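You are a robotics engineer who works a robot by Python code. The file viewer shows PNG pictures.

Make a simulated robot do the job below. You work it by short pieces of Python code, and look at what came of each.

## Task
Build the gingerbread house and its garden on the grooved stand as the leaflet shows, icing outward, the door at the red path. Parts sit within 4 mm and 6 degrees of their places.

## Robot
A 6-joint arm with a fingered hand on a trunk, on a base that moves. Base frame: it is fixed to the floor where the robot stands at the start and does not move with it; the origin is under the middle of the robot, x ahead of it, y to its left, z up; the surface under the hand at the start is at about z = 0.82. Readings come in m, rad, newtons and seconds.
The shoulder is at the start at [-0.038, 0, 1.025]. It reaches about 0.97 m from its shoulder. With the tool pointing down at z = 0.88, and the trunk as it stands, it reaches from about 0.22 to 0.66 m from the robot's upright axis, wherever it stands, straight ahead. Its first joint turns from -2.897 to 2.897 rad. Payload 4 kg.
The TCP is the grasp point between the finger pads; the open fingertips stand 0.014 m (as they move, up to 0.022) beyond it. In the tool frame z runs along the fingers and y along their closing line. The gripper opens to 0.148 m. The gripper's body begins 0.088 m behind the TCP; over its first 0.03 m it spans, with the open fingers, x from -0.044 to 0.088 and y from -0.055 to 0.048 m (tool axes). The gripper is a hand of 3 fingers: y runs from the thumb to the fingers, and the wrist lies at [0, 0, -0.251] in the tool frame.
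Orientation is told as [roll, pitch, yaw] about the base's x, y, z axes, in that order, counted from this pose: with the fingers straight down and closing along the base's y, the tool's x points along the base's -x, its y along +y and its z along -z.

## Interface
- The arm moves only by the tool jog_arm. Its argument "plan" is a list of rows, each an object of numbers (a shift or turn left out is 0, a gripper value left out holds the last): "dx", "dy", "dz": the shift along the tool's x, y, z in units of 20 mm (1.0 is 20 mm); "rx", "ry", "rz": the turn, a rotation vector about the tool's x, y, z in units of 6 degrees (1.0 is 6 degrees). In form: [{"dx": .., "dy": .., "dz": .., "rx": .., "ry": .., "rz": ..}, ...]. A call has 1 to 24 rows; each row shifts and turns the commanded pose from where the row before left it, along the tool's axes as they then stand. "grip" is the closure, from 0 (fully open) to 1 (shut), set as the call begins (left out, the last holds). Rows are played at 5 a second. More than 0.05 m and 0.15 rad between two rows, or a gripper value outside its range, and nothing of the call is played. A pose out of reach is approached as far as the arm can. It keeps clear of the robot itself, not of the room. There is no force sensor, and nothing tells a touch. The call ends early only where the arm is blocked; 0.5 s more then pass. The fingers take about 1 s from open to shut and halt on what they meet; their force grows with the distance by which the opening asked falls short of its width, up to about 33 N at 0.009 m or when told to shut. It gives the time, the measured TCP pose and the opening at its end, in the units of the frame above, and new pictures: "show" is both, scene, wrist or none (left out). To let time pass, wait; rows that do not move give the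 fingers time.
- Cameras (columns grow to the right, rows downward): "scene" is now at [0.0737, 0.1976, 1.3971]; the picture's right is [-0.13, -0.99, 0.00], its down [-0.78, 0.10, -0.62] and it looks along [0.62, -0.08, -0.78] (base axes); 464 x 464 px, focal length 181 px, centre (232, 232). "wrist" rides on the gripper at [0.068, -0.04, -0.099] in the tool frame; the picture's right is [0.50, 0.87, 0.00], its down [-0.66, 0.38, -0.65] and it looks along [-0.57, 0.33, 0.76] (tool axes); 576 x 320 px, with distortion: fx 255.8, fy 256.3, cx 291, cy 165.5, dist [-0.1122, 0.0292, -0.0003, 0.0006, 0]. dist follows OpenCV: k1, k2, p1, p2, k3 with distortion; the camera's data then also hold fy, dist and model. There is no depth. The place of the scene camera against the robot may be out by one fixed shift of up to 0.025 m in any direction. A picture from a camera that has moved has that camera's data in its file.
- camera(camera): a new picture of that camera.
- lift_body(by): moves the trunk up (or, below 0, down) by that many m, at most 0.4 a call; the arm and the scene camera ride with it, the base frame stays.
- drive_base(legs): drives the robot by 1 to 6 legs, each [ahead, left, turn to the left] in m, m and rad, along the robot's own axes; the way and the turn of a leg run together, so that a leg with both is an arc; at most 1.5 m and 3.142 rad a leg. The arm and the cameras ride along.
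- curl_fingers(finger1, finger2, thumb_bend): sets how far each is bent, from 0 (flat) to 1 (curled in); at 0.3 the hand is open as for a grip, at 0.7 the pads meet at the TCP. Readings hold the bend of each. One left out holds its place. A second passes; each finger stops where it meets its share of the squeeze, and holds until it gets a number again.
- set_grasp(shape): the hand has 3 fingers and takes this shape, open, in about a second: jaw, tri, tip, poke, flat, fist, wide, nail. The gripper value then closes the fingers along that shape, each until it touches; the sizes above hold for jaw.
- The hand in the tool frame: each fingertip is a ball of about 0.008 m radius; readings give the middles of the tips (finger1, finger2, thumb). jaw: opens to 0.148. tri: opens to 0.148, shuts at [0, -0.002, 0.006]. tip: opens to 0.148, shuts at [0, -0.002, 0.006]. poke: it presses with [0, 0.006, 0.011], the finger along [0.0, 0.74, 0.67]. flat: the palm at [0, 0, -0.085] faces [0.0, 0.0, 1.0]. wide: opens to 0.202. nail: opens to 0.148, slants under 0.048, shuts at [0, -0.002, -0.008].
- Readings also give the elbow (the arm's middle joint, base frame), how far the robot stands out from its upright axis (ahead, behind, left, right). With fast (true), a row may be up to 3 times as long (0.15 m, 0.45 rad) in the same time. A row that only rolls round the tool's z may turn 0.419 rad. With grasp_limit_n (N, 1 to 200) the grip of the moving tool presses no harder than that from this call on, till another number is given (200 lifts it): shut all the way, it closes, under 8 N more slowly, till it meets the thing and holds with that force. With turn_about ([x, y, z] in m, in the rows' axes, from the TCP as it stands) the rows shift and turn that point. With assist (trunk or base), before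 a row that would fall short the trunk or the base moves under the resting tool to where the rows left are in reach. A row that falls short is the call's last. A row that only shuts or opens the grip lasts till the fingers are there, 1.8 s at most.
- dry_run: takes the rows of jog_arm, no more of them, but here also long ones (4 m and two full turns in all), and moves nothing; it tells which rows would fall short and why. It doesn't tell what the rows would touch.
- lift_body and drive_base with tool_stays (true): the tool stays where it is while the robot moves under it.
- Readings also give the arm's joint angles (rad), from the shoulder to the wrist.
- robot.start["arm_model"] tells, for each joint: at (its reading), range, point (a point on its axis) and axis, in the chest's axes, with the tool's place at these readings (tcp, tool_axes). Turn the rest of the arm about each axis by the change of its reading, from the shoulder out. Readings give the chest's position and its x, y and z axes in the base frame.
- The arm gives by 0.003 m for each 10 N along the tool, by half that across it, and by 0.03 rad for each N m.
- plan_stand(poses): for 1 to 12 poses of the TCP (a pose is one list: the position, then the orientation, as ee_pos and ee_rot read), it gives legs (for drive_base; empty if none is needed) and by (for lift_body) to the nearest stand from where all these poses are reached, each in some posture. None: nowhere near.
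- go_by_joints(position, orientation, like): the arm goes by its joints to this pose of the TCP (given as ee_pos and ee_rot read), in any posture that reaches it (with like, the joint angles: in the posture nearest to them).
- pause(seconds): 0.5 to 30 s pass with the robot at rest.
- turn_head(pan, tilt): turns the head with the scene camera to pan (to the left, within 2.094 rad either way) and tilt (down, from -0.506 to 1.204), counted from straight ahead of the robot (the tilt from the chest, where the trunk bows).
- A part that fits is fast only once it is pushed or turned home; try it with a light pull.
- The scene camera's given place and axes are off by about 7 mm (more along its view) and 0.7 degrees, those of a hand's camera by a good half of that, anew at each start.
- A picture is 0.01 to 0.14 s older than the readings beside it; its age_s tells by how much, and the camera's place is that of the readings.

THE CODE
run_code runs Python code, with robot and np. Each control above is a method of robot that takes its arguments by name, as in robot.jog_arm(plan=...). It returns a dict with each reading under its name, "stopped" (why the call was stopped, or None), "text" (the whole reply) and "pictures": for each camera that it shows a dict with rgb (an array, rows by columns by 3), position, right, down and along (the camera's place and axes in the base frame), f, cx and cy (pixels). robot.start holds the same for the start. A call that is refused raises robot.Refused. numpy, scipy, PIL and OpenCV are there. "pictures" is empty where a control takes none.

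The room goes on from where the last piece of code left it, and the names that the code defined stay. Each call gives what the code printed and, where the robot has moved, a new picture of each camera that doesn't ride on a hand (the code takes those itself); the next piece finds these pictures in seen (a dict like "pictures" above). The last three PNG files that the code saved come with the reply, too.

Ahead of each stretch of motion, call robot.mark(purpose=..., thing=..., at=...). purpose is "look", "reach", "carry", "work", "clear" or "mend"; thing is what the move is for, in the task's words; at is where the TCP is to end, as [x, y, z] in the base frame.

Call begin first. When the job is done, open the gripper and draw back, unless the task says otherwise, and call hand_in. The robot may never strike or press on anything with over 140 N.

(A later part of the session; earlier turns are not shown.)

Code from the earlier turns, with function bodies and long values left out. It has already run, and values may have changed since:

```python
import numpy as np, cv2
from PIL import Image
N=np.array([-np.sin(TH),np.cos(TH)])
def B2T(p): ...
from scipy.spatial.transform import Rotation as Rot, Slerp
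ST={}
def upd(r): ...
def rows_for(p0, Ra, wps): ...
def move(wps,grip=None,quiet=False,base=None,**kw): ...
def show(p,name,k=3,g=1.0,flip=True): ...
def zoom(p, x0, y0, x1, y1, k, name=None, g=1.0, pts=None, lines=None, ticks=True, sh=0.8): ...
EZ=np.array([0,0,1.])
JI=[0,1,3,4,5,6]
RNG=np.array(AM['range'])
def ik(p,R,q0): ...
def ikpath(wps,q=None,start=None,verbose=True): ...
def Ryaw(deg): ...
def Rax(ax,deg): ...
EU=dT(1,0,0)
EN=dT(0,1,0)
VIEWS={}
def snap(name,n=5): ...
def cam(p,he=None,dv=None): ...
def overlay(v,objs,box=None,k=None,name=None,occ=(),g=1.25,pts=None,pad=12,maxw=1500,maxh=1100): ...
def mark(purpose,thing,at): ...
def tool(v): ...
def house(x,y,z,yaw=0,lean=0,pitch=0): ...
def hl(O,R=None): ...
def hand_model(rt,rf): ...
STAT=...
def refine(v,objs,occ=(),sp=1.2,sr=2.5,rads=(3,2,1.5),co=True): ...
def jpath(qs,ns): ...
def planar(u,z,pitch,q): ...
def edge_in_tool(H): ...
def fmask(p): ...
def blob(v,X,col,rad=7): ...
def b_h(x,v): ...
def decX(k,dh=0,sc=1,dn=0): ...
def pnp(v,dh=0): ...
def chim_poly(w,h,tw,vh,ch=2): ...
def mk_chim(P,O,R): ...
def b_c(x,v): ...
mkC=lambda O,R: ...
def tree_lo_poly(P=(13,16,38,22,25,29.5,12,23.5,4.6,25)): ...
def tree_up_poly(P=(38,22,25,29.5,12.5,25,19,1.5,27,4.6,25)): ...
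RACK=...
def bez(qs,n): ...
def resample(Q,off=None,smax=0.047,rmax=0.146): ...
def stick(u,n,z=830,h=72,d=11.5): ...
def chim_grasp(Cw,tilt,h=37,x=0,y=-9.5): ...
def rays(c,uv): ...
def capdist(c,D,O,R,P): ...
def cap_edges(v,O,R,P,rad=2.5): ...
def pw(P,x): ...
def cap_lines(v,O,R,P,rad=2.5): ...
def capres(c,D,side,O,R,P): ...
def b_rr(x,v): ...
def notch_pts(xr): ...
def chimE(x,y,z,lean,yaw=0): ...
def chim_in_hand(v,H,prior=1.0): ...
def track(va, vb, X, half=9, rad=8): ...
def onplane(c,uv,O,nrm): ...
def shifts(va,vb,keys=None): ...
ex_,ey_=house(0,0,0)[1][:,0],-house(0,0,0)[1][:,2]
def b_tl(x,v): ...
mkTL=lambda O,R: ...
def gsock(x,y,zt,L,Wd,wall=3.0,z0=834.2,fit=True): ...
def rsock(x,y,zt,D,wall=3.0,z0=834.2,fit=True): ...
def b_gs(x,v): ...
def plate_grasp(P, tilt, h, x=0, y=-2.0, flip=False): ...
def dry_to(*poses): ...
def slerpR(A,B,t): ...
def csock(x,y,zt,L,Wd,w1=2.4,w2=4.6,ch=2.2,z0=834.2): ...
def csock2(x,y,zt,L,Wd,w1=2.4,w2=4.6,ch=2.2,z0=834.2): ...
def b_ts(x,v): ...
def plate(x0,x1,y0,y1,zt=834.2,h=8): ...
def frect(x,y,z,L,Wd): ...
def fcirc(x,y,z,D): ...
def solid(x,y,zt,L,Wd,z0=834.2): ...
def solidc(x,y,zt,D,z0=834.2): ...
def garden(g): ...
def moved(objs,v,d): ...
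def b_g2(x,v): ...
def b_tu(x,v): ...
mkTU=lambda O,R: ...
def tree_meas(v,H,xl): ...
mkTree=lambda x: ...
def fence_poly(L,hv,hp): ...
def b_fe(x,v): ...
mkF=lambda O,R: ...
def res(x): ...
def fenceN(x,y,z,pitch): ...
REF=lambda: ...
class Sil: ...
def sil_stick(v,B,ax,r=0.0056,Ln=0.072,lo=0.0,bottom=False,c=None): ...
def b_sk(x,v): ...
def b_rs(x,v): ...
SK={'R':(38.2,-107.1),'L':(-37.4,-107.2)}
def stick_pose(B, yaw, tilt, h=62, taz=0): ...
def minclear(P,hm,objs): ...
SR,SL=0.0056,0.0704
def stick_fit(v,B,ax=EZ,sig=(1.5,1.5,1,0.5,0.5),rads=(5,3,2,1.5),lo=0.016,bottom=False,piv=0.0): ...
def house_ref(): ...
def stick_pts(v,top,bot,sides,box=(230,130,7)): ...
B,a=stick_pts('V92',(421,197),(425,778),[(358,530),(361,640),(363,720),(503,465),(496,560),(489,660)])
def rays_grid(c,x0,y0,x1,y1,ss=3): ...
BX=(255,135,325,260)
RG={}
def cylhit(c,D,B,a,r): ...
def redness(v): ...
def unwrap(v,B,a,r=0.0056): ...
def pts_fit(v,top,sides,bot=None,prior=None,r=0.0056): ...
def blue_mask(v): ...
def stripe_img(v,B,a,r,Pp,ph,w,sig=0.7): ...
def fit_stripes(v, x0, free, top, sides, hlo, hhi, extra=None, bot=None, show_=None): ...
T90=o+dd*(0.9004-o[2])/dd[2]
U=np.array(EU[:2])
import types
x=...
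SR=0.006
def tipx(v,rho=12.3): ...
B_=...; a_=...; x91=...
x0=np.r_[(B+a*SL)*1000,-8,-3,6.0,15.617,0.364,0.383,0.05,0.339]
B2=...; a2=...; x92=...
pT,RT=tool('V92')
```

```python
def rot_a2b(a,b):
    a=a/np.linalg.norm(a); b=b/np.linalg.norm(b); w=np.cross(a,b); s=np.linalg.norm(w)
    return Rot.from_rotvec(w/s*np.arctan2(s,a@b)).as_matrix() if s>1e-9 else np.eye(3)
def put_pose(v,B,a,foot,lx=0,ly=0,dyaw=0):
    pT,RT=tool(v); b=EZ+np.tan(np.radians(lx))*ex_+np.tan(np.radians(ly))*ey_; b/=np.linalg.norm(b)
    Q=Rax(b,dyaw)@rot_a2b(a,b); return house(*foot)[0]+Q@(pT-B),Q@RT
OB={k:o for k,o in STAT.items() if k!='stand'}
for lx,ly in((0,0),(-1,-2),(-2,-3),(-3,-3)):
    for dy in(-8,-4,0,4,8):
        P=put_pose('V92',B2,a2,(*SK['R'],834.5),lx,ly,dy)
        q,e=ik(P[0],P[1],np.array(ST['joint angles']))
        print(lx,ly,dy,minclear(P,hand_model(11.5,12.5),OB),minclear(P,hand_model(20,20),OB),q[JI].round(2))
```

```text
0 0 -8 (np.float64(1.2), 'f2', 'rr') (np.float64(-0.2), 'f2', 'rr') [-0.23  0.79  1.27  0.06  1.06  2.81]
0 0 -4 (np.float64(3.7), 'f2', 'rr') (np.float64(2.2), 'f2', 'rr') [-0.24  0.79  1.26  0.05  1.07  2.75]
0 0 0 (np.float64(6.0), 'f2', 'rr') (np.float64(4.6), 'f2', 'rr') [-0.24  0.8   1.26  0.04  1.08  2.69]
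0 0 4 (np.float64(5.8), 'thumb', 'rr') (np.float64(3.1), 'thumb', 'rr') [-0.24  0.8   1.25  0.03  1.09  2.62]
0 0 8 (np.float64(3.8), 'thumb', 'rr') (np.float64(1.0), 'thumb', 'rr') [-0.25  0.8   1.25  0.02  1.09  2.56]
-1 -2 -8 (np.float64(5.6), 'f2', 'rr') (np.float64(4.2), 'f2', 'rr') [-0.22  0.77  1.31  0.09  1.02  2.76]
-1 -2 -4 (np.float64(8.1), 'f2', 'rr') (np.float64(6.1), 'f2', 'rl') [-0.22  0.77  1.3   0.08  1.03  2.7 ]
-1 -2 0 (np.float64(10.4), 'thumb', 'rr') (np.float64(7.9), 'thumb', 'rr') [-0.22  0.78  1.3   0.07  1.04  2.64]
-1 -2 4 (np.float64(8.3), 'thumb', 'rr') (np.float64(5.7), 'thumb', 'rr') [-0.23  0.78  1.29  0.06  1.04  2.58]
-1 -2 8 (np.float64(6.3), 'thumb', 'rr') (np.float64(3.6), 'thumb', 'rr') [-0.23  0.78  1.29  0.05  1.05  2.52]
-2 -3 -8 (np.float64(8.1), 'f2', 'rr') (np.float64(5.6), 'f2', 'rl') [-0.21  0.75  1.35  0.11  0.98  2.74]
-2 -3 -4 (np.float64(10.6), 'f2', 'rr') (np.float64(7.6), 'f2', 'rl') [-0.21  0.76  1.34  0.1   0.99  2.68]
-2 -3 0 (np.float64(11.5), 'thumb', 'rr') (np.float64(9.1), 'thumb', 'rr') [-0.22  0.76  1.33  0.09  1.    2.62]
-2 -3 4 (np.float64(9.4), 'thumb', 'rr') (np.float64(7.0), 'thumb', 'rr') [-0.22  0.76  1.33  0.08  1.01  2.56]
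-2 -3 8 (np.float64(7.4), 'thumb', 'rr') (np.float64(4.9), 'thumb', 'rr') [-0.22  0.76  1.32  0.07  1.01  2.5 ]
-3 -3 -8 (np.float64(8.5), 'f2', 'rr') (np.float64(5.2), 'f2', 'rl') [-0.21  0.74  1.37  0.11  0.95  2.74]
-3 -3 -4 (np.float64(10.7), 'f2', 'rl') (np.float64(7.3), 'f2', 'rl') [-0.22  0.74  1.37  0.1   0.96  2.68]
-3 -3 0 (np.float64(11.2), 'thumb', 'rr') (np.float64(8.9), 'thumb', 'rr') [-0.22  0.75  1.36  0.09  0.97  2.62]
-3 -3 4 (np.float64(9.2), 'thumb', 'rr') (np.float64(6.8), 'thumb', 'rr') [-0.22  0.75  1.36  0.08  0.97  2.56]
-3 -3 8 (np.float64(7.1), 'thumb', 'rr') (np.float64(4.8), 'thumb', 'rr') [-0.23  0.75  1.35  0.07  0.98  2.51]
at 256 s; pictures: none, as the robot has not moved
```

```python
P=put_pose('V92',B2,a2,(*SK['R'],850.5),-0.5,-1.5,-1)
Pf=put_pose('V92',B2,a2,(*SK['R'],834.5),-0.5,-1.5,-1)
print(minclear(P,hand_model(11.5,12.5),OB),minclear(Pf,hand_model(20,20),OB))
mark('carry','candy stick',Pf[0])
move([(P[0],P[1],0.006,0.06)],base=tool('V92'))
snap('V93'); refine('V93',house_ref(),sp=1.5)
SO=[solidc(*SK['R'],848.7,23),solidc(*SK['L'],848.7,23)]
im=zoom(VIEWS['V93'],255,135,325,260,9,None,1.2)
Image.fromarray(im).save('a.png')
overlay('V93',house_ref()+SO,box=(200,20,560,320),k=4,name='b.png')
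print(ST['fingertips'])
```

```text
(np.float64(7.4), 'f2', 'rr') (np.float64(7.0), 'f2', 'rl')
rows 3 t 257.3 stopped None T [0.4133 0.4255 0.9186] err mm [-0.6 -0.2 -0.6] rot [0.062, -0.128, 1.928] w 0.0046
{'V93': 712} rms 0.39
x=-0.22(0.13) y=-0.17(0.11) z=-0.74(0.13) rx=-1.81(1.20) ry=-3.66(1.19) rz=1.21(0.98)
b.png box (200, 20, 560, 320) k 4
[[0.0106, 0.0053, 0.0082], [-0.0115, 0.0055, 0.0074], [0.0003, -0.0105, 0.0072]]
at 257 s; pictures: scene, a.png, b.png
```

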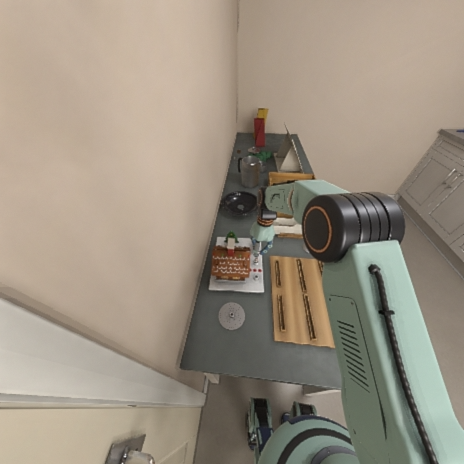

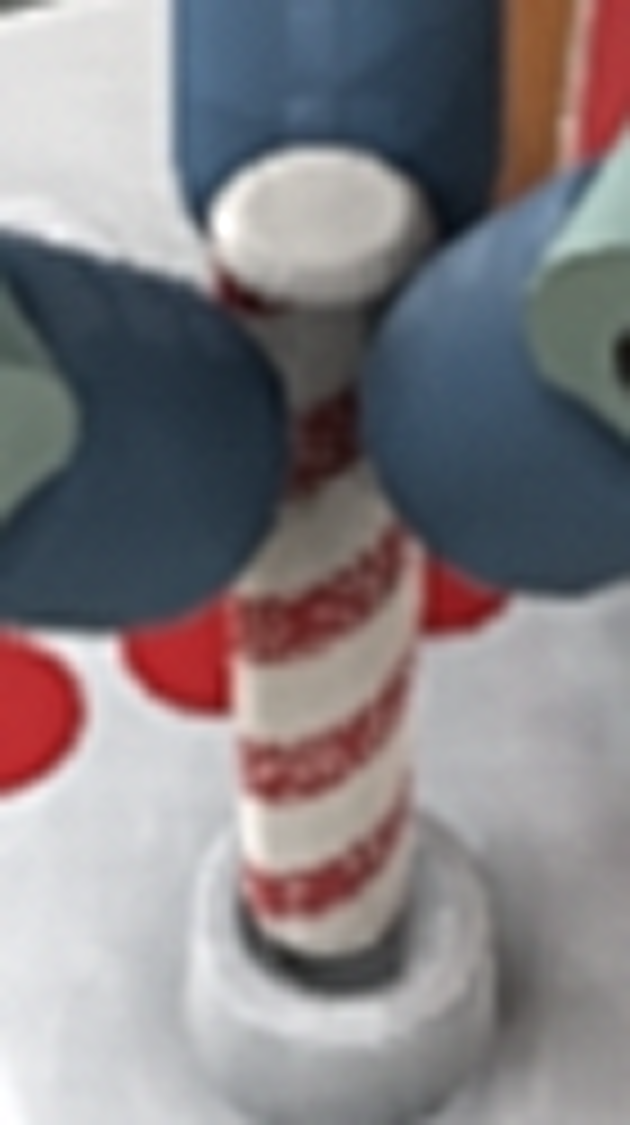

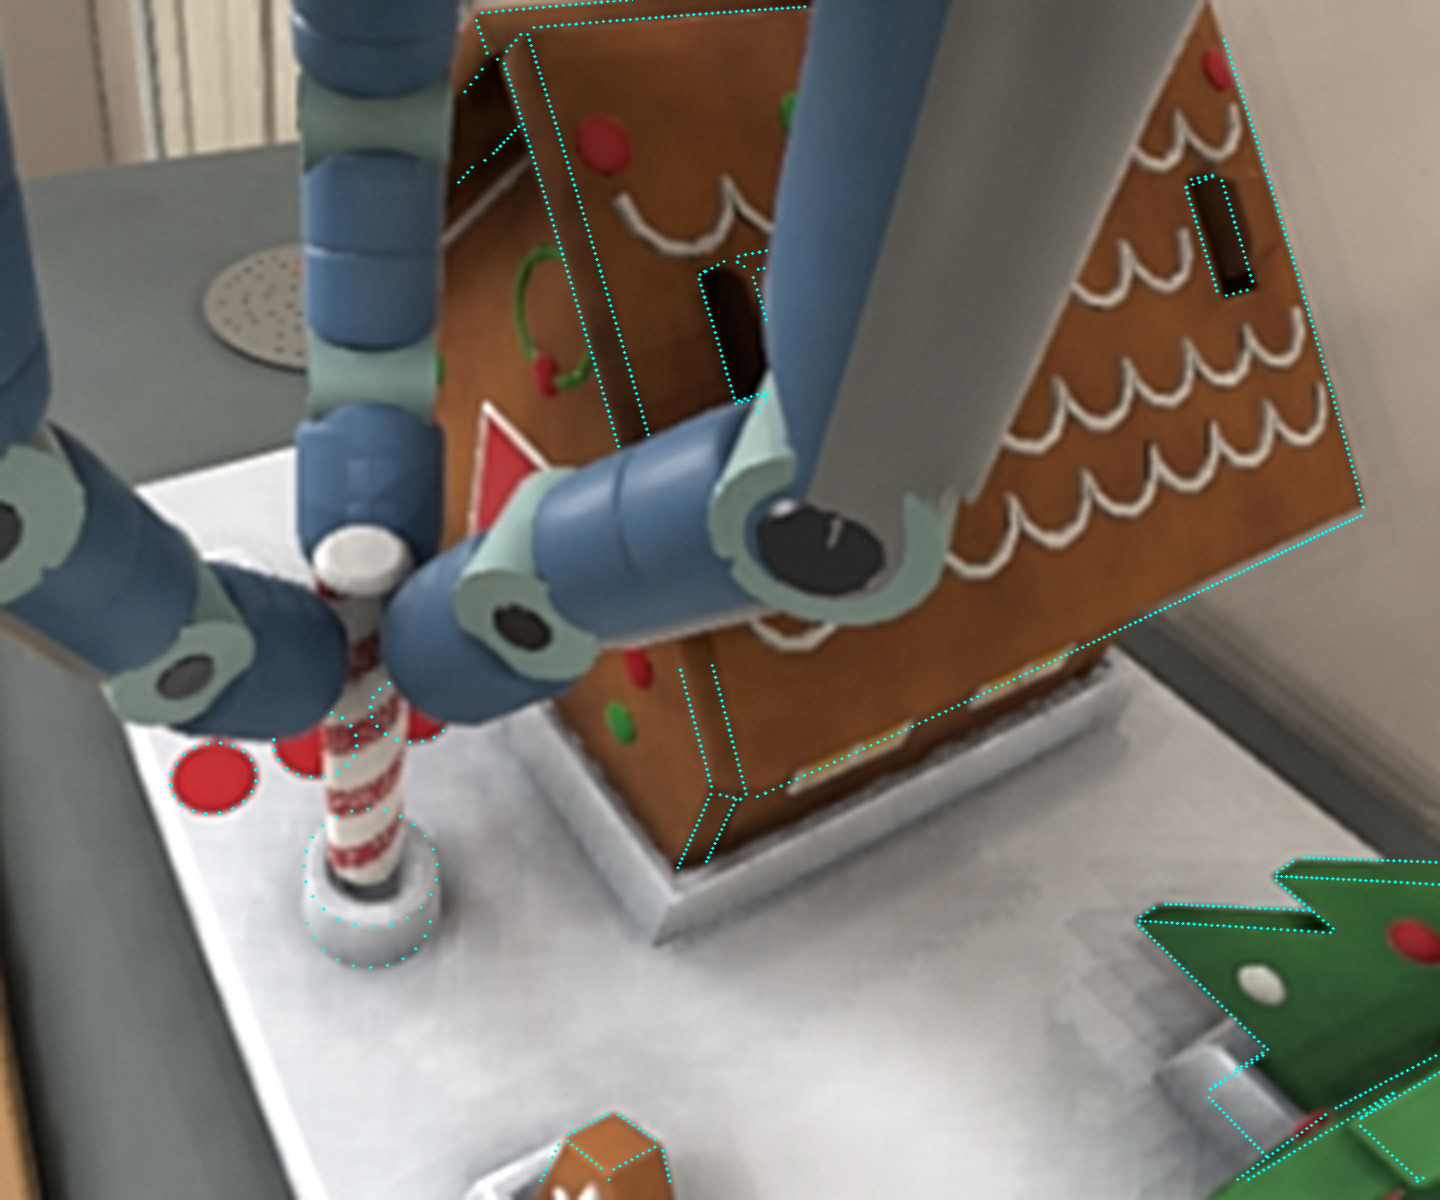

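```python
RG['V93']=rays_grid(cam(VIEWS['V93']),*BX)
p2,R2_=tool('V92'); p3,R3=tool('V93'); Bp=p3+R3@R2_.T@(B2-p2); ap=R3@R2_.T@a2
x0=x92.copy(); x0[:3]=(Bp+ap*SL)*1000; x0[3:5]=np.degrees([ap@ex_,ap@ey_]); print('pred',hl(Bp),x0[3:5])
x93,B3,a3=fit_stripes('V93',x0,[0,1,2,3,4,7,9,10],(320,210),[(231,650),(236,780),(241,880),(424,580),(417,700),(411,830)],0.004,0.064,extra=tipx('V93'))
def ring(cn,r,ax=EZ):
    e1=np.cross(ax,ey_); e1/=np.linalg.norm(e1); e2=np.cross(ax,e1)
    return [cn+r*(np.cos(t)*e1+np.sin(t)*e2) for t in np.linspace(0,2*np.pi,33)]
c=cam(VIEWS['V93'])
L=[(ring(house(*SK['R'],848.7)[0],0.0115),(0,255,255)),(ring(house(*SK['R'],846.5)[0],0.0066),(0,255,0)),(ring(B3,SR,a3),(255,0,255)),(ring(house(*SK['R'],834.2)[0],0.0115),(0,255,255))]
Image.fromarray(np.hstack([zoom(c,270,215,320,268,16,None,1.2),zoom(c,270,215,320,268,16,None,1.2,lines=L)])).save('a.png')
```

```text
pred [  37.3 -107.9  849.8] [-0.34261054 -1.40783765]
V93 top [  37.1 -109.7  920.4] foot [  37.6 -108.   850. ] x [-0.395 -1.451  6.    15.617  0.27   0.383  0.032  0.274] sd [0.36 0.34 0.51 0.23 0.23 0.02 0.01 0.01] cost 42.1 n 837 tail [-0.9  0.   1.   1.4  1.4  1.8  1.2  1.2  0.4  0.8 -1.2]
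at 257 s; pictures: a.png
```

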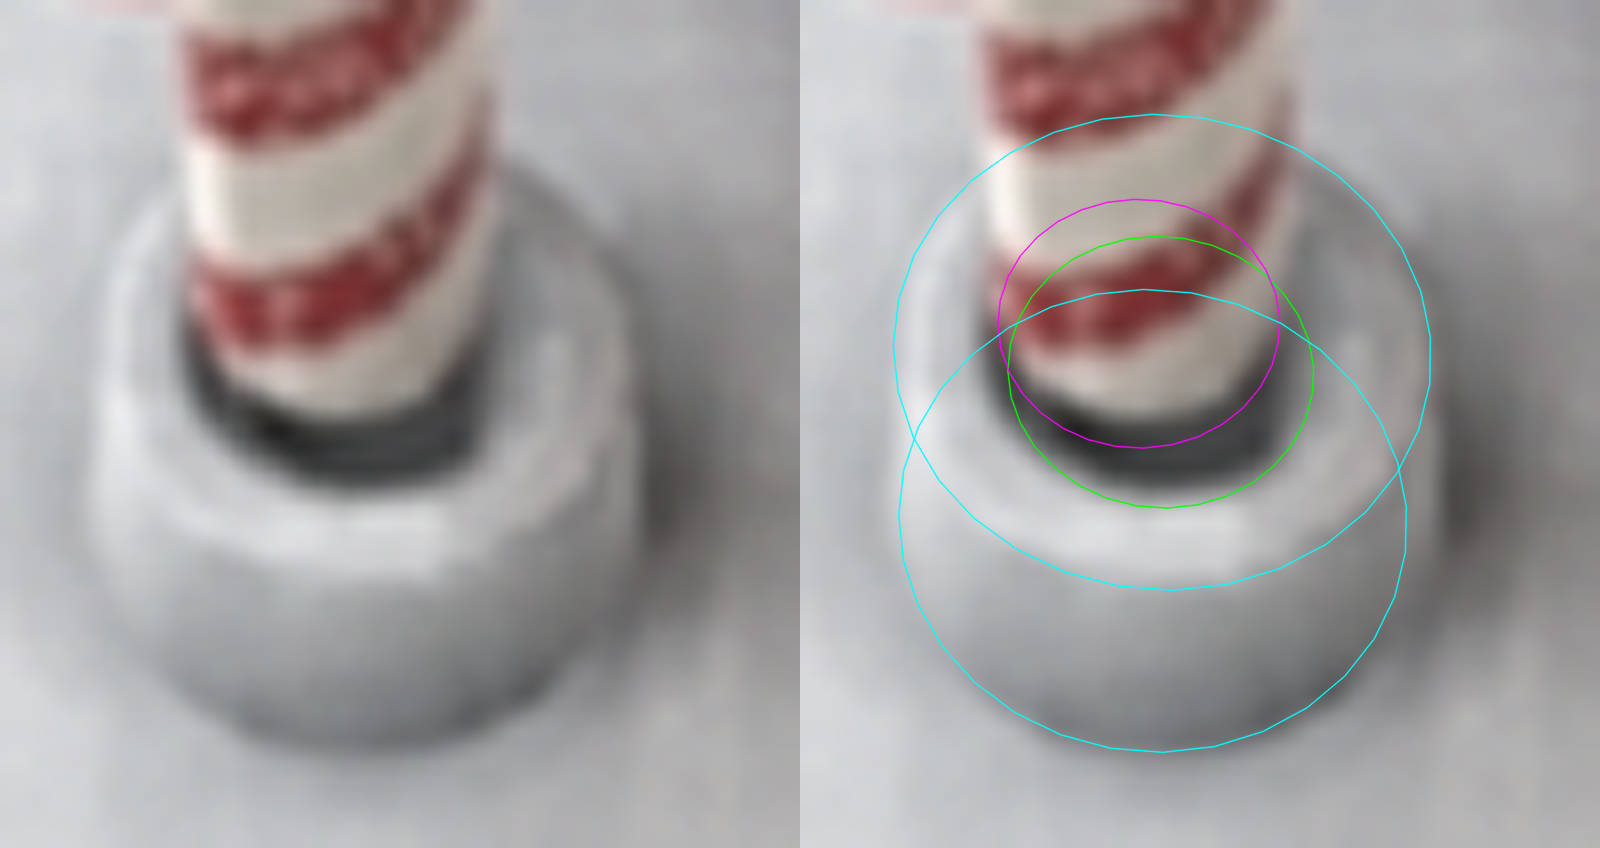

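```python
P1=put_pose('V93',B3,a3,(38.2,-107.2,848.0),-0.4,-1.4,0)
Pf=put_pose('V93',B3,a3,(38.2,-107.2,834.6),-0.4,-1.4,0)
mark('carry','candy stick',Pf[0])
move([(P1[0],P1[1],0.004),(Pf[0],Pf[1],0.0035)],base=tool('V93'))
snap('V94'); refine('V94',house_ref(),sp=1.5)
Image.fromarray(np.hstack([zoom(VIEWS[v],255,135,325,260,9,None,1.2) for v in('V93','V94')])).save('a.png')
overlay('V94',house_ref()+SO,box=(200,20,560,320),k=4,name='b.png')
print(ST['fingertips'],hl(tool('V94')[0]),hl(Pf[0]))
```

```text
rows 5 t 258.8 stopped None T [0.4127 0.4264 0.9043] err mm [-0.9  0.7  1.2] rot [0.062, -0.128, 1.928] w 0.0046
{'V94': 624} rms 0.41
x=0.44(0.11) y=0.28(0.18) z=-2.81(0.20) rx=-2.01(1.08) ry=-1.29(1.37) rz=-3.26(1.05)
b.png box (200, 20, 560, 320) k 4
[[0.0106, 0.0053, 0.0082], [-0.0115, 0.0055, 0.0074], [0.0003, -0.0105, 0.0072]] [  39.4 -108.   902.2] [  39.2 -109.2  903.1]
at 259 s; pictures: scene, a.png, b.png
```

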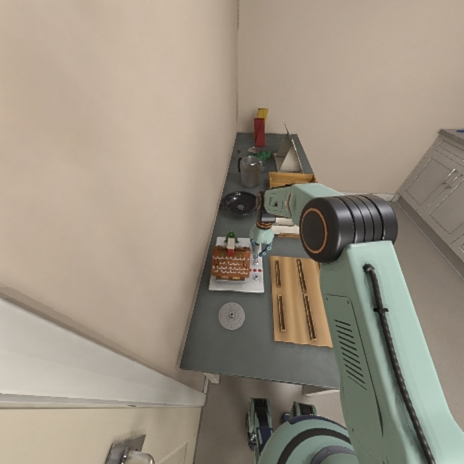

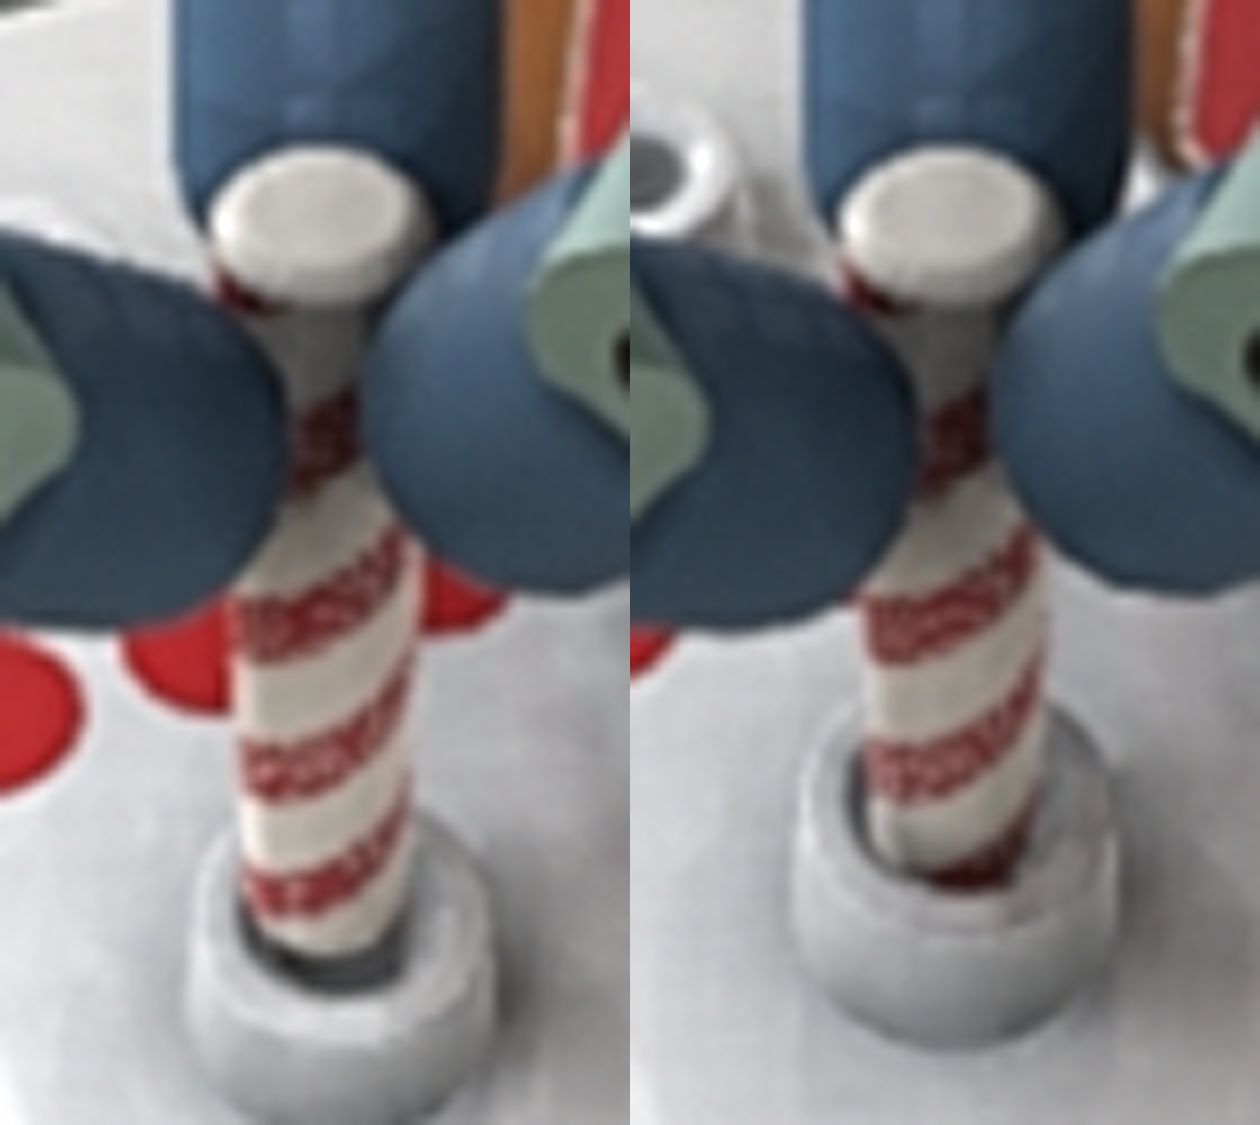

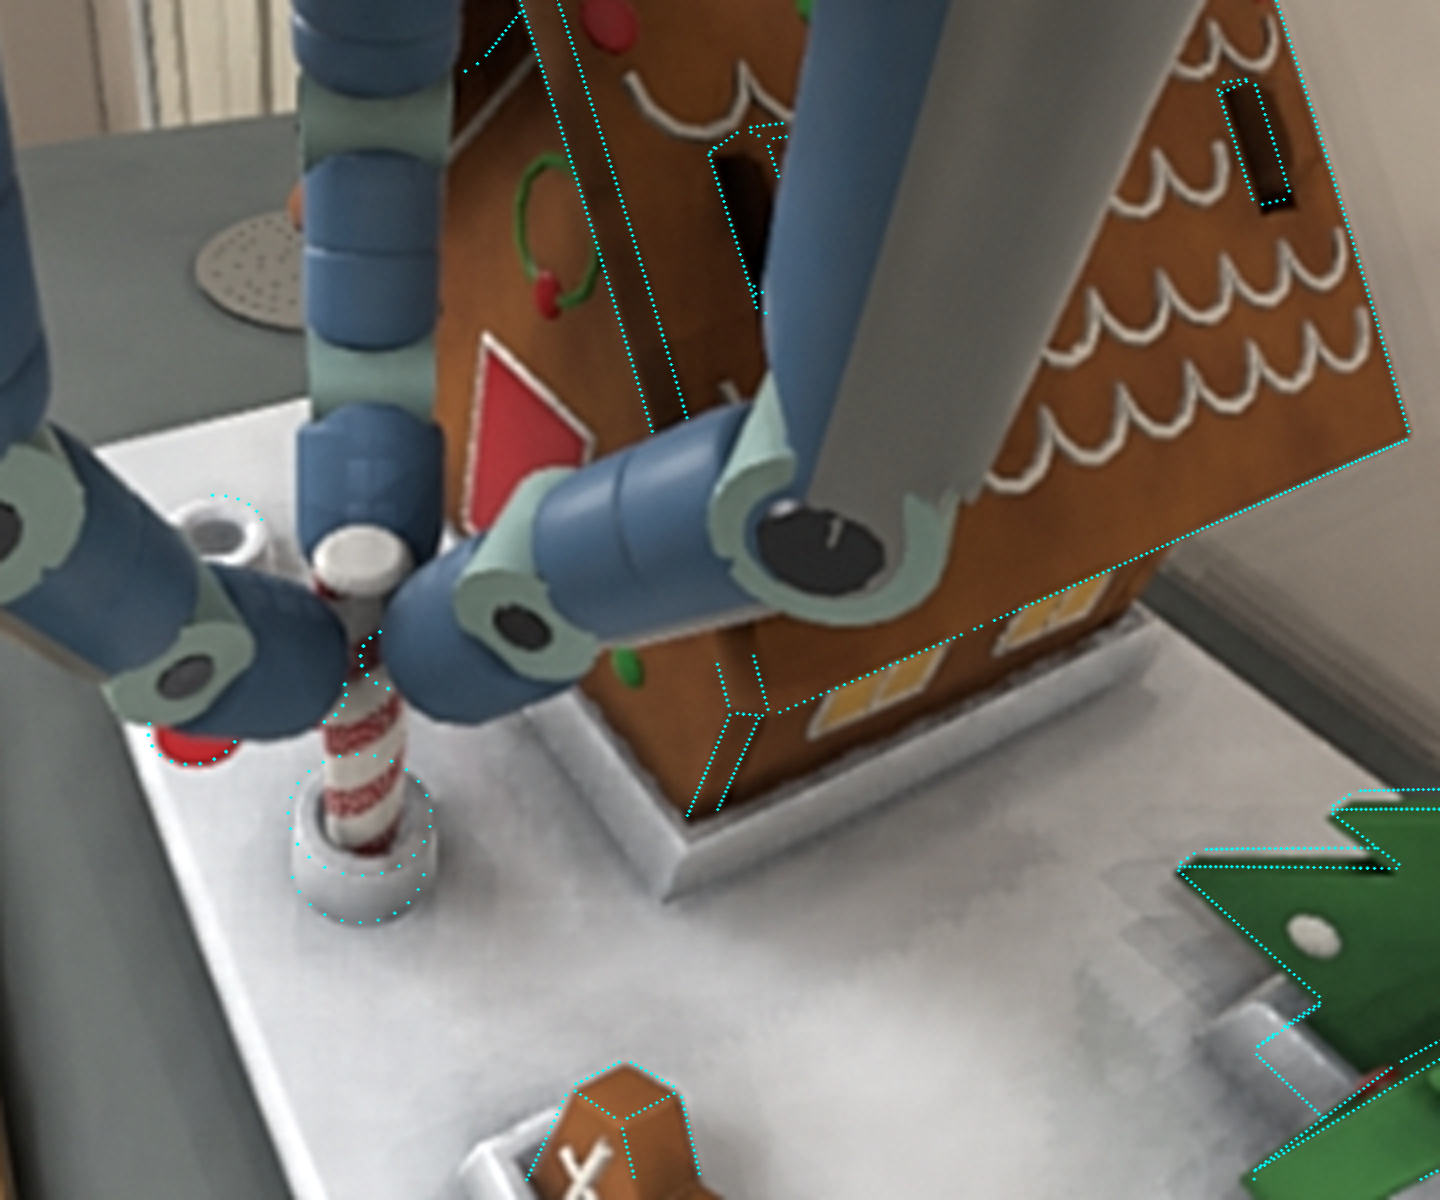

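```python
p3,R3=tool('V93'); Bt=R3.T@(B3-p3); at_=R3.T@a3; print('in tool',Bt*1000,at_)
def put2(yaw,foot,lx=0,ly=0,Bt=Bt,at_=at_,tab=False):
    R0=Ryaw(yaw); b=EZ+np.tan(np.radians(lx))*ex_+np.tan(np.radians(ly))*ey_; b/=np.linalg.norm(b)
    R1=rot_a2b(R0@at_,b)@R0; F=foot if tab else house(*foot)[0]; return F-R1@Bt,R1
q0=np.array(ST['joint angles'])
for lx,ly in((0,0),(-0.5,-1.5),(-2,-2)):
    for yaw in(110,114,118,122,126):
        P=put2(yaw,(*SK['L'],834.5),lx,ly); q,e=ik(P[0],P[1],q0)
        print(lx,ly,yaw,minclear(P,hand_model(11.5,12.5),OB),minclear(P,hand_model(20,20),OB),q[JI].round(2),'%.4f'%e)
print(RNG[JI])
p4,R4=ST['p'],ST['R']
for dz,dy in((0,0),(6,0),(12,0),(18,-1),(24,-4),(32,-15),(45,-45)):
    print(dz,dy,minclear((p4+EZ*dz/1000+ey_*dy/1000,R4),hand_model(20,20),OB))
```

```text
in tool [ 6.33043214 -4.59685537 68.06885767] [-0.10909135  0.08193782 -0.99064891]
0 0 110 (np.float64(6.3), 'f2', 'rl') (np.float64(4.8), 'f2', 'rl') [-0.25  0.61  1.64  0.09  0.85  2.98] 0.0000
0 0 114 (np.float64(7.9), 'f2', 'rl') (np.float64(5.2), 'thumb', 'rr') [-0.26  0.61  1.64  0.08  0.86  2.92] 0.0000
0 0 118 (np.float64(5.0), 'thumb', 'rr') (np.float64(2.0), 'thumb', 'rr') [-0.26  0.62  1.63  0.07  0.87  2.86] 0.0000
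0 0 122 (np.float64(2.0), 'thumb', 'rr') (np.float64(-0.7), 'thumb', 'rr') [-0.26  0.62  1.62  0.06  0.88  2.8 ] 0.0000
0 0 126 (np.float64(-0.7), 'thumb', 'rr') (np.float64(-3.9), 'thumb', 'rr') [-0.27  0.62  1.62  0.05  0.89  2.75] 0.0000
-0.5 -1.5 110 (np.float64(9.0), 'f2', 'rl') (np.float64(7.3), 'f2', 'rl') [-0.24  0.6   1.66  0.12  0.83  2.94] 0.0000
-0.5 -1.5 114 (np.float64(10.5), 'f2', 'rl') (np.float64(7.9), 'thumb', 'rr') [-0.24  0.61  1.65  0.11  0.84  2.88] 0.0000
-0.5 -1.5 118 (np.float64(8.0), 'thumb', 'rr') (np.float64(4.6), 'thumb', 'rr') [-0.25  0.61  1.65  0.1   0.85  2.82] 0.0000
-0.5 -1.5 122 (np.float64(5.0), 'thumb', 'rr') (np.float64(1.7), 'thumb', 'rr') [-0.25  0.61  1.64  0.09  0.86  2.76] 0.0000
-0.5 -1.5 126 (np.float64(2.2), 'thumb', 'rr') (np.float64(-0.8), 'thumb', 'rr') [-0.25  0.61  1.64  0.08  0.87  2.71] 0.0000
-2 -2 110 (np.float64(10.3), 'f2', 'rl') (np.float64(8.4), 'f2', 'rl') [-0.24  0.58  1.7   0.13  0.79  2.92] 0.0000
-2 -2 114 (np.float64(11.9), 'f2', 'rl') (np.float64(9.0), 'thumb', 'rr') [-0.24  0.59  1.69  0.12  0.8   2.87] 0.0000
-2 -2 118 (np.float64(9.2), 'thumb', 'rr') (np.float64(5.8), 'thumb', 'rr') [-0.24  0.59  1.68  0.11  0.81  2.81] 0.0000
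-2 -2 122 (np.float64(6.3), 'thumb', 'rr') (np.float64(3.0), 'thumb', 'rr') [-0.25  0.59  1.68  0.1   0.82  2.75] 0.0000
-2 -2 126 (np.float64(3.6), 'thumb', 'rr') (np.float64(0.4), 'thumb', 'rr') [-0.25  0.6   1.67  0.09  0.82  2.7 ] 0.0000
[[-2.86234  2.86234]
 [-1.46608  2.05949]
 [ 0.03491  2.56563]
 [-2.86234  2.86234]
 [-2.00713  2.00713]
 [-3.00197  3.00197]]
0 0 (np.float64(5.7), 'f2', 'rl')
6 0 (np.float64(4.6), 'f2', 'rl')
12 0 (np.float64(4.5), 'f2', 'rl')
18 -1 (np.float64(6.3), 'f2', 'rl')
24 -4 (np.float64(10.9), 'f2', 'rl')
32 -15 (np.float64(23.1), 'f2', 'rr')
45 -45 (np.float64(55.3), 'f2', 'rr')
at 259 s; pictures: none, as the robot has not moved
```

```python
p4,R4=ST['p'].copy(),ST['R'].copy()
w1=p4+EZ*0.021-ey_*0.0015; w2=p4+EZ*0.052-ey_*0.04
mark('clear','candy stick',w2)
rows=[{}]*3+rows_for(p4,R4,[(w1,R4,0.007),(w2,R4,0.025)])
rows=[dict(r_) if r_ else dict(dx=0.0) for r_ in rows]
r=upd(robot.jog_arm(plan=rows,grip=0.83)); print(r['stopped'],r['t'],B2T(ST['p']),ST['fingertips'])
snap('V95'); show(VIEWS['V95'],'a.png',k=3)
```

```text
None 261.7 [0.41589914 0.38629536 0.9572    ] [[0.0176, 0.0109, 0.0059], [-0.0182, 0.0096, 0.0054], [0.0007, -0.0205, 0.0063]]
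at 262 s; pictures: scene, a.png
```

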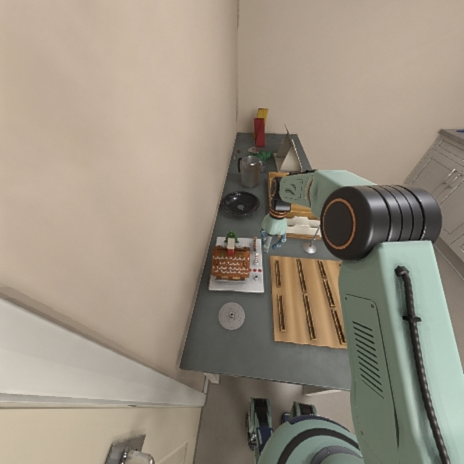

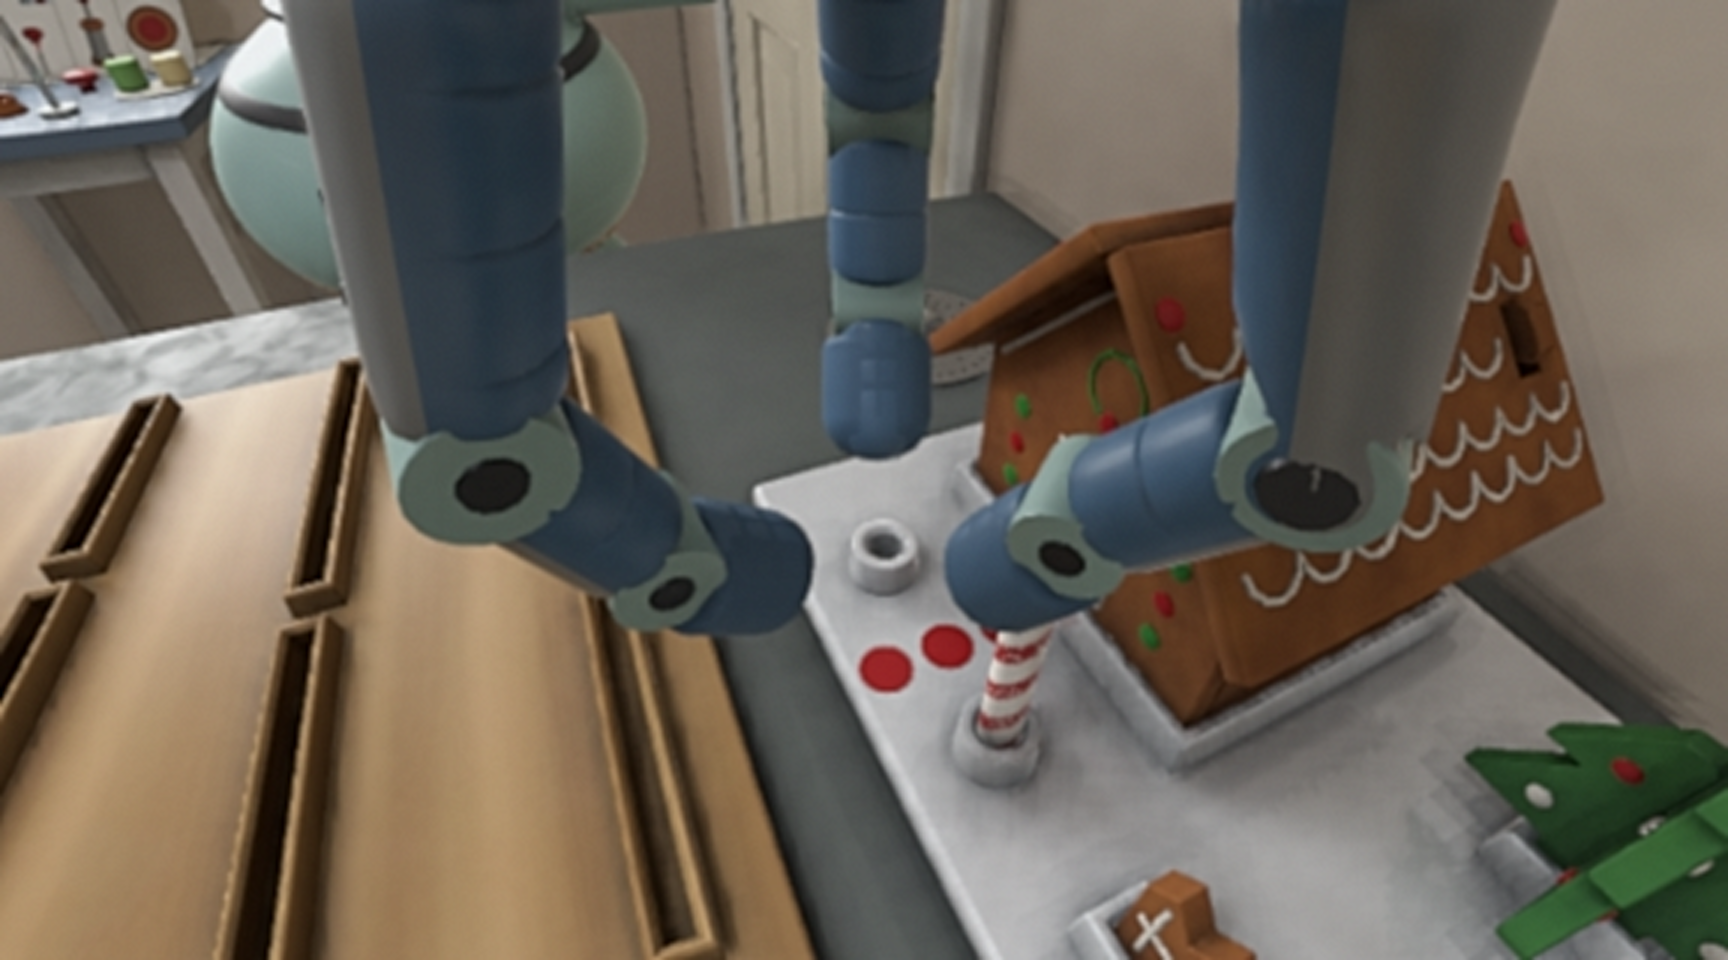

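```python
refine('V95',house_ref(),sp=1.5)
S1=solidc(*SK['R'],904.6,12)
overlay('V95',house_ref()+SO+[S1],box=(260,150,400,290),k=8,name='a.png')
STAT['stickR']=S1; OB={k:o for k,o in STAT.items() if k!='stand'}
F2=RACK['s1'].O.copy(); F2[2]=0.830
print(B2T(F2))
for yaw in(114,120,128,135):
    G=put2(yaw,F2,0,0,tab=True); H=(G[0]+EZ*0.035,G[1])
    print(yaw); ikpath([H,G])
    p,R=ST['p'],ST['R']; hm=hand_model(31,31)
    print([minclear((p+(H[0]-p)*t,slerpR(R,H[1],t)),hm,OB) for t in(0,.1,.3,.5,.6,.7,.8,1)])
```

```text
{'V95': 635} rms 0.39
x=-0.06(0.22) y=0.39(0.18) z=0.23(0.18) rx=-1.74(1.53) ry=-2.31(1.27) rz=0.63(1.15)
a.png box (260, 150, 400, 290) k 8
[0.3817 0.0415 0.83  ]
114
[0.383 0.041 0.933] q [0.41 0.76 1.25 0.07 1.15 2.27] err 0.0000 margin 0.44
[0.383 0.041 0.898] q [0.41 0.81 1.26 0.07 1.09 2.27] err 0.0000 margin 0.73
[(np.float64(45.4), 'thumb', 'stickR'), (np.float64(62.5), 'thumb', 'stickR'), (np.float64(66.0), 'cam', 'spike'), (np.float64(37.9), 'cam', 'spike'), (np.float64(38.0), 'cam', 'spike'), (np.float64(55.7), 'cam', 'spike'), (np.float64(69.4), 'thumb', 'spike'), (np.float64(86.0), 'thumb', 'table')]
120
[0.383 0.041 0.933] q [0.41 0.76 1.25 0.06 1.15 2.18] err 0.0000 margin 0.46
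[0.383 0.041 0.898] q [0.41 0.81 1.26 0.06 1.09 2.18] err 0.0000 margin 0.82
[(np.float64(45.4), 'thumb', 'stickR'), (np.float64(62.2), 'thumb', 'stickR'), (np.float64(66.9), 'cam', 'spike'), (np.float64(37.1), 'cam', 'spike'), (np.float64(35.8), 'cam', 'spike'), (np.float64(50.0), 'cam', 'spike'), (np.float64(70.2), 'thumb', 'spike'), (np.float64(86.0), 'thumb', 'table')]
128
[0.383 0.041 0.933] q [0.4  0.76 1.25 0.04 1.15 2.06] err 0.0000 margin 0.48
[0.383 0.041 0.898] q [0.4  0.81 1.26 0.04 1.09 2.06] err 0.0000 margin 0.92
[(np.float64(45.4), 'thumb', 'stickR'), (np.float64(61.9), 'thumb', 'stickR'), (np.float64(68.3), 'cam', 'spike'), (np.float64(36.0), 'cam', 'spike'), (np.float64(34.3), 'cam', 'spike'), (np.float64(43.3), 'cam', 'spike'), (np.float64(66.8), 'cam', 'spike'), (np.float64(86.0), 'thumb', 'table')]
135
[0.383 0.041 0.933] q [0.39 0.76 1.25 0.02 1.14 1.95] err 0.0000 margin 0.49
[0.383 0.041 0.898] q [0.39 0.81 1.26 0.02 1.08 1.95] err 0.0000 margin 0.93
[(np.float64(45.4), 'thumb', 'stickR'), (np.float64(61.6), 'thumb', 'stickR'), (np.float64(69.8), 'cam', 'spike'), (np.float64(36.0), 'cam', 'spike'), (np.float64(33.6), 'cam', 'spike'), (np.float64(38.7), 'cam', 'spike'), (np.float64(58.8), 'cam', 'spike'), (np.float64(86.0), 'thumb', 'table')]
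at 262 s; pictures: a.png
```

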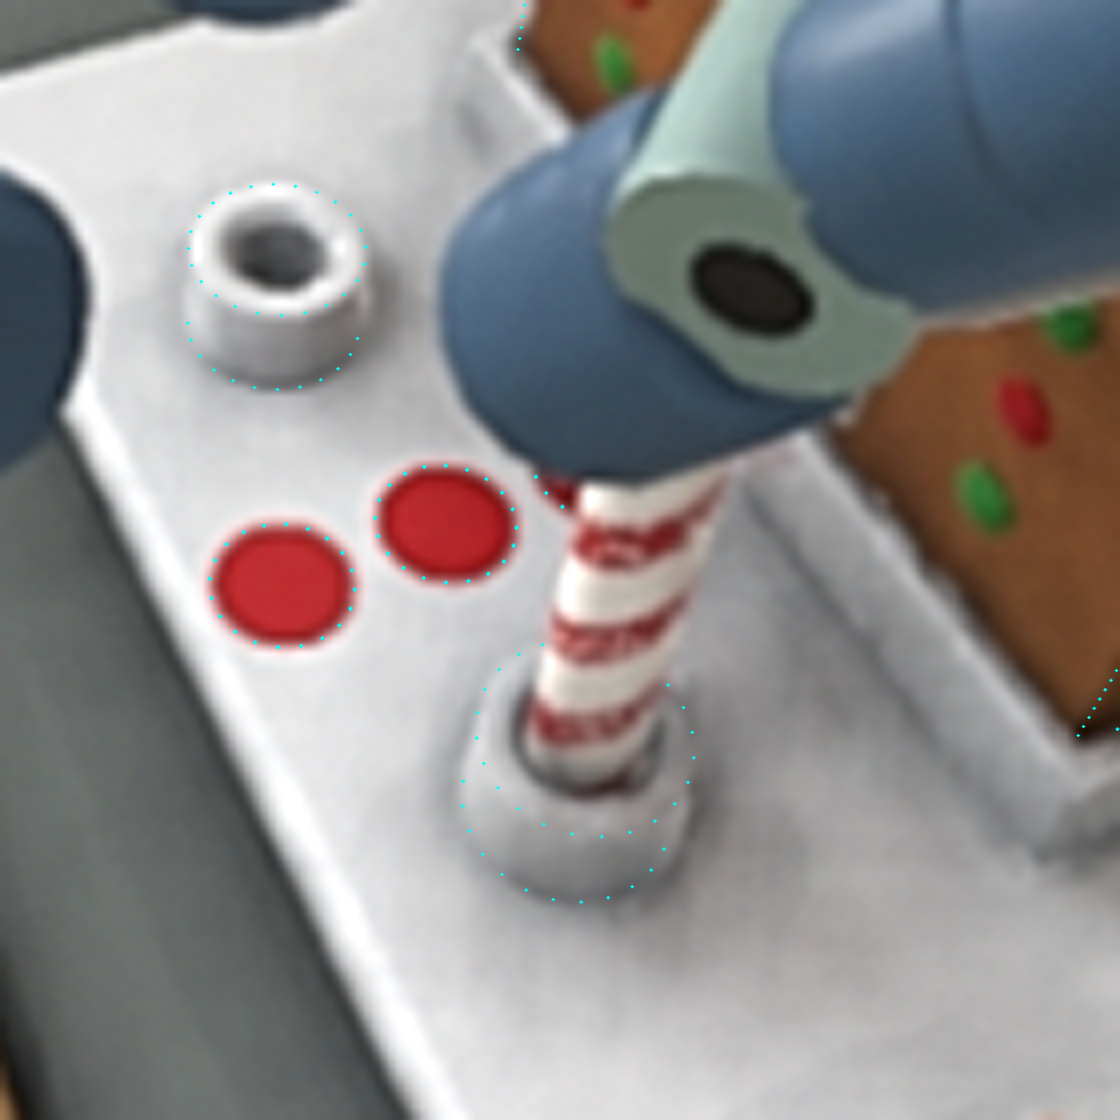

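```python
G=put2(114,F2,0,0,tab=True); H=(G[0]+EZ*0.033,G[1])
p,R=ST['p'],ST['R']; Mp=(p+H[0])/2-EU*0.008+EZ*0.008
mark('reach','candy stick',G[0])
move([(Mp,slerpR(R,H[1],.5),0.045),(H[0],H[1],0.04)],grip=0.77)
snap('V96'); show(VIEWS['V96'],'a.png',k=3); print(ST['fingertips'])
```

```text
rows 9 t 263.9 stopped None T [0.3831 0.04   0.9302] err mm [-0.3 -0.8 -1.3] rot [0.08, -0.114, 1.698] w 0.0336
[[0.0215, 0.0128, 0.0069], [-0.0215, 0.0126, 0.0066], [0.0, -0.0249, 0.0061]]
at 264 s; pictures: scene, a.png
```

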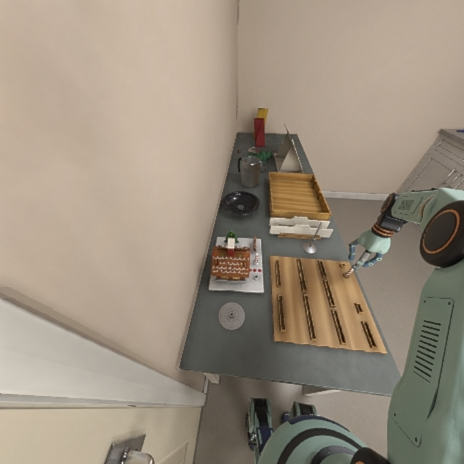

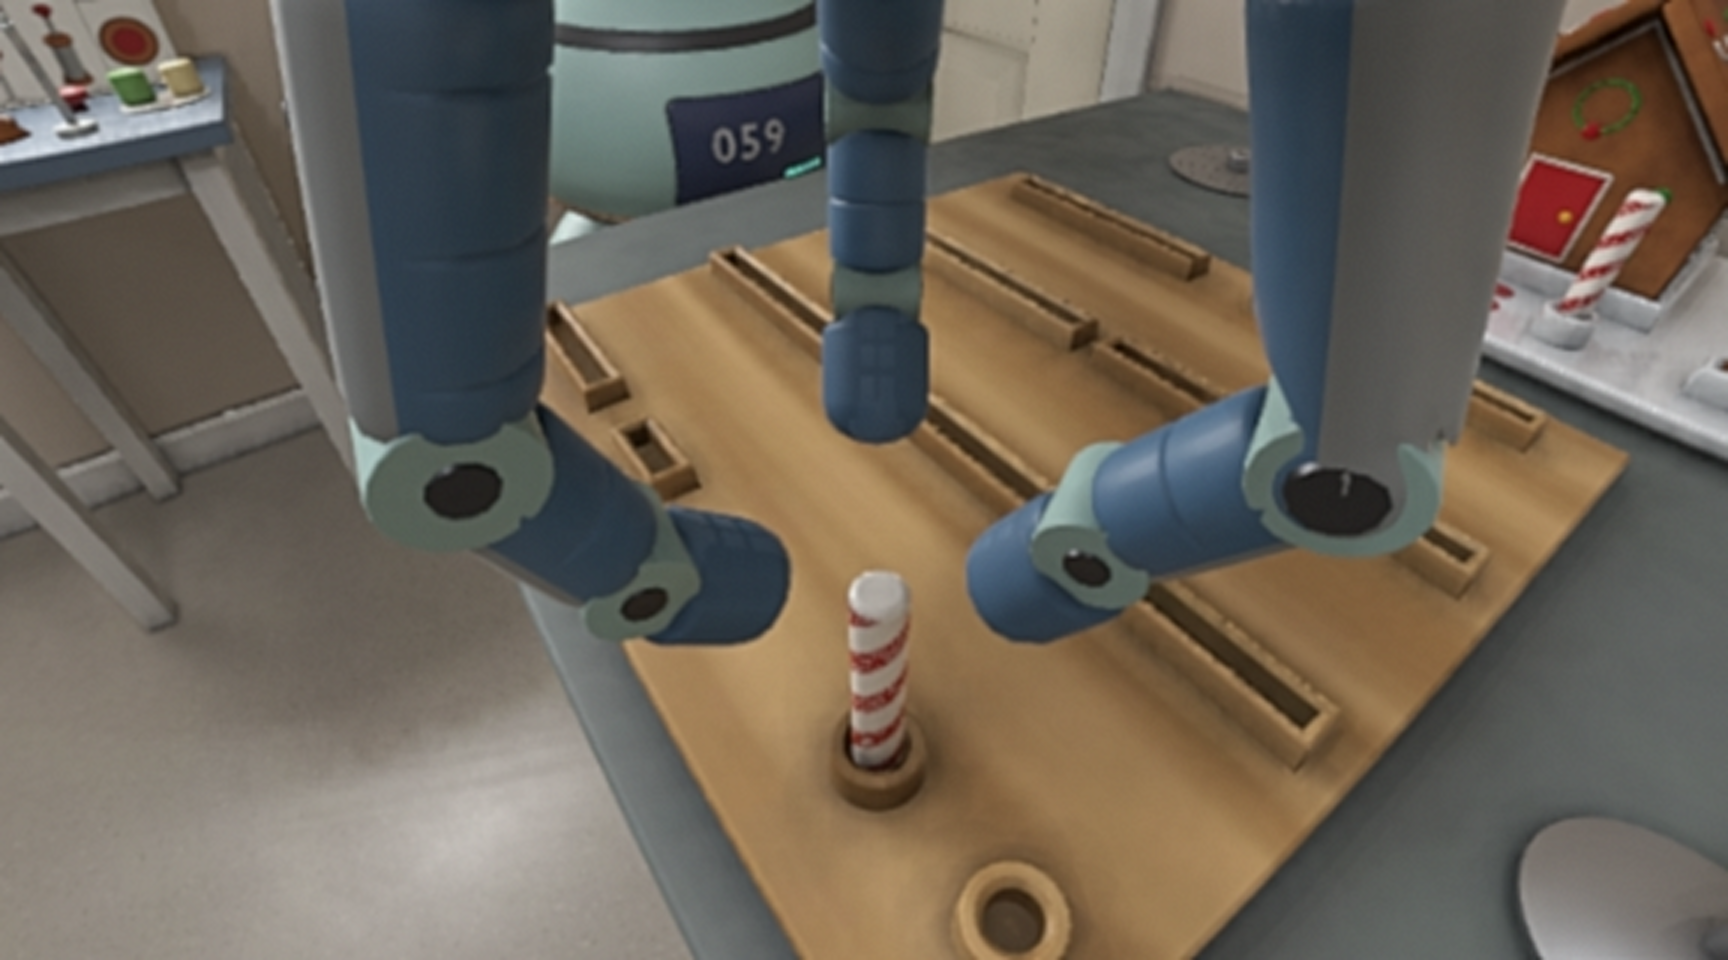

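```python
c=cam(VIEWS['V96'])
F1=(T90-EZ*SL)
L=[(ring(F2+EZ*SL,0.006),(255,0,255)),(ring(F2+EZ*0.0145,0.0115),(0,255,255)),(ring(F2,0.0115),(0,255,255)),(ring(F1+EZ*0.0145,0.0115),(0,255,255))]
Image.fromarray(np.hstack([zoom(c,265,180,365,320,8,None,1.2),zoom(c,265,180,365,320,8,None,1.2,lines=L)])).save('a.png')
print(hl(tool('V96')[0]),hl(H[0]))
```

```text
[   1.1 -495.5  930. ] [  -1.  -493.5  931.5]
at 264 s; pictures: a.png
```

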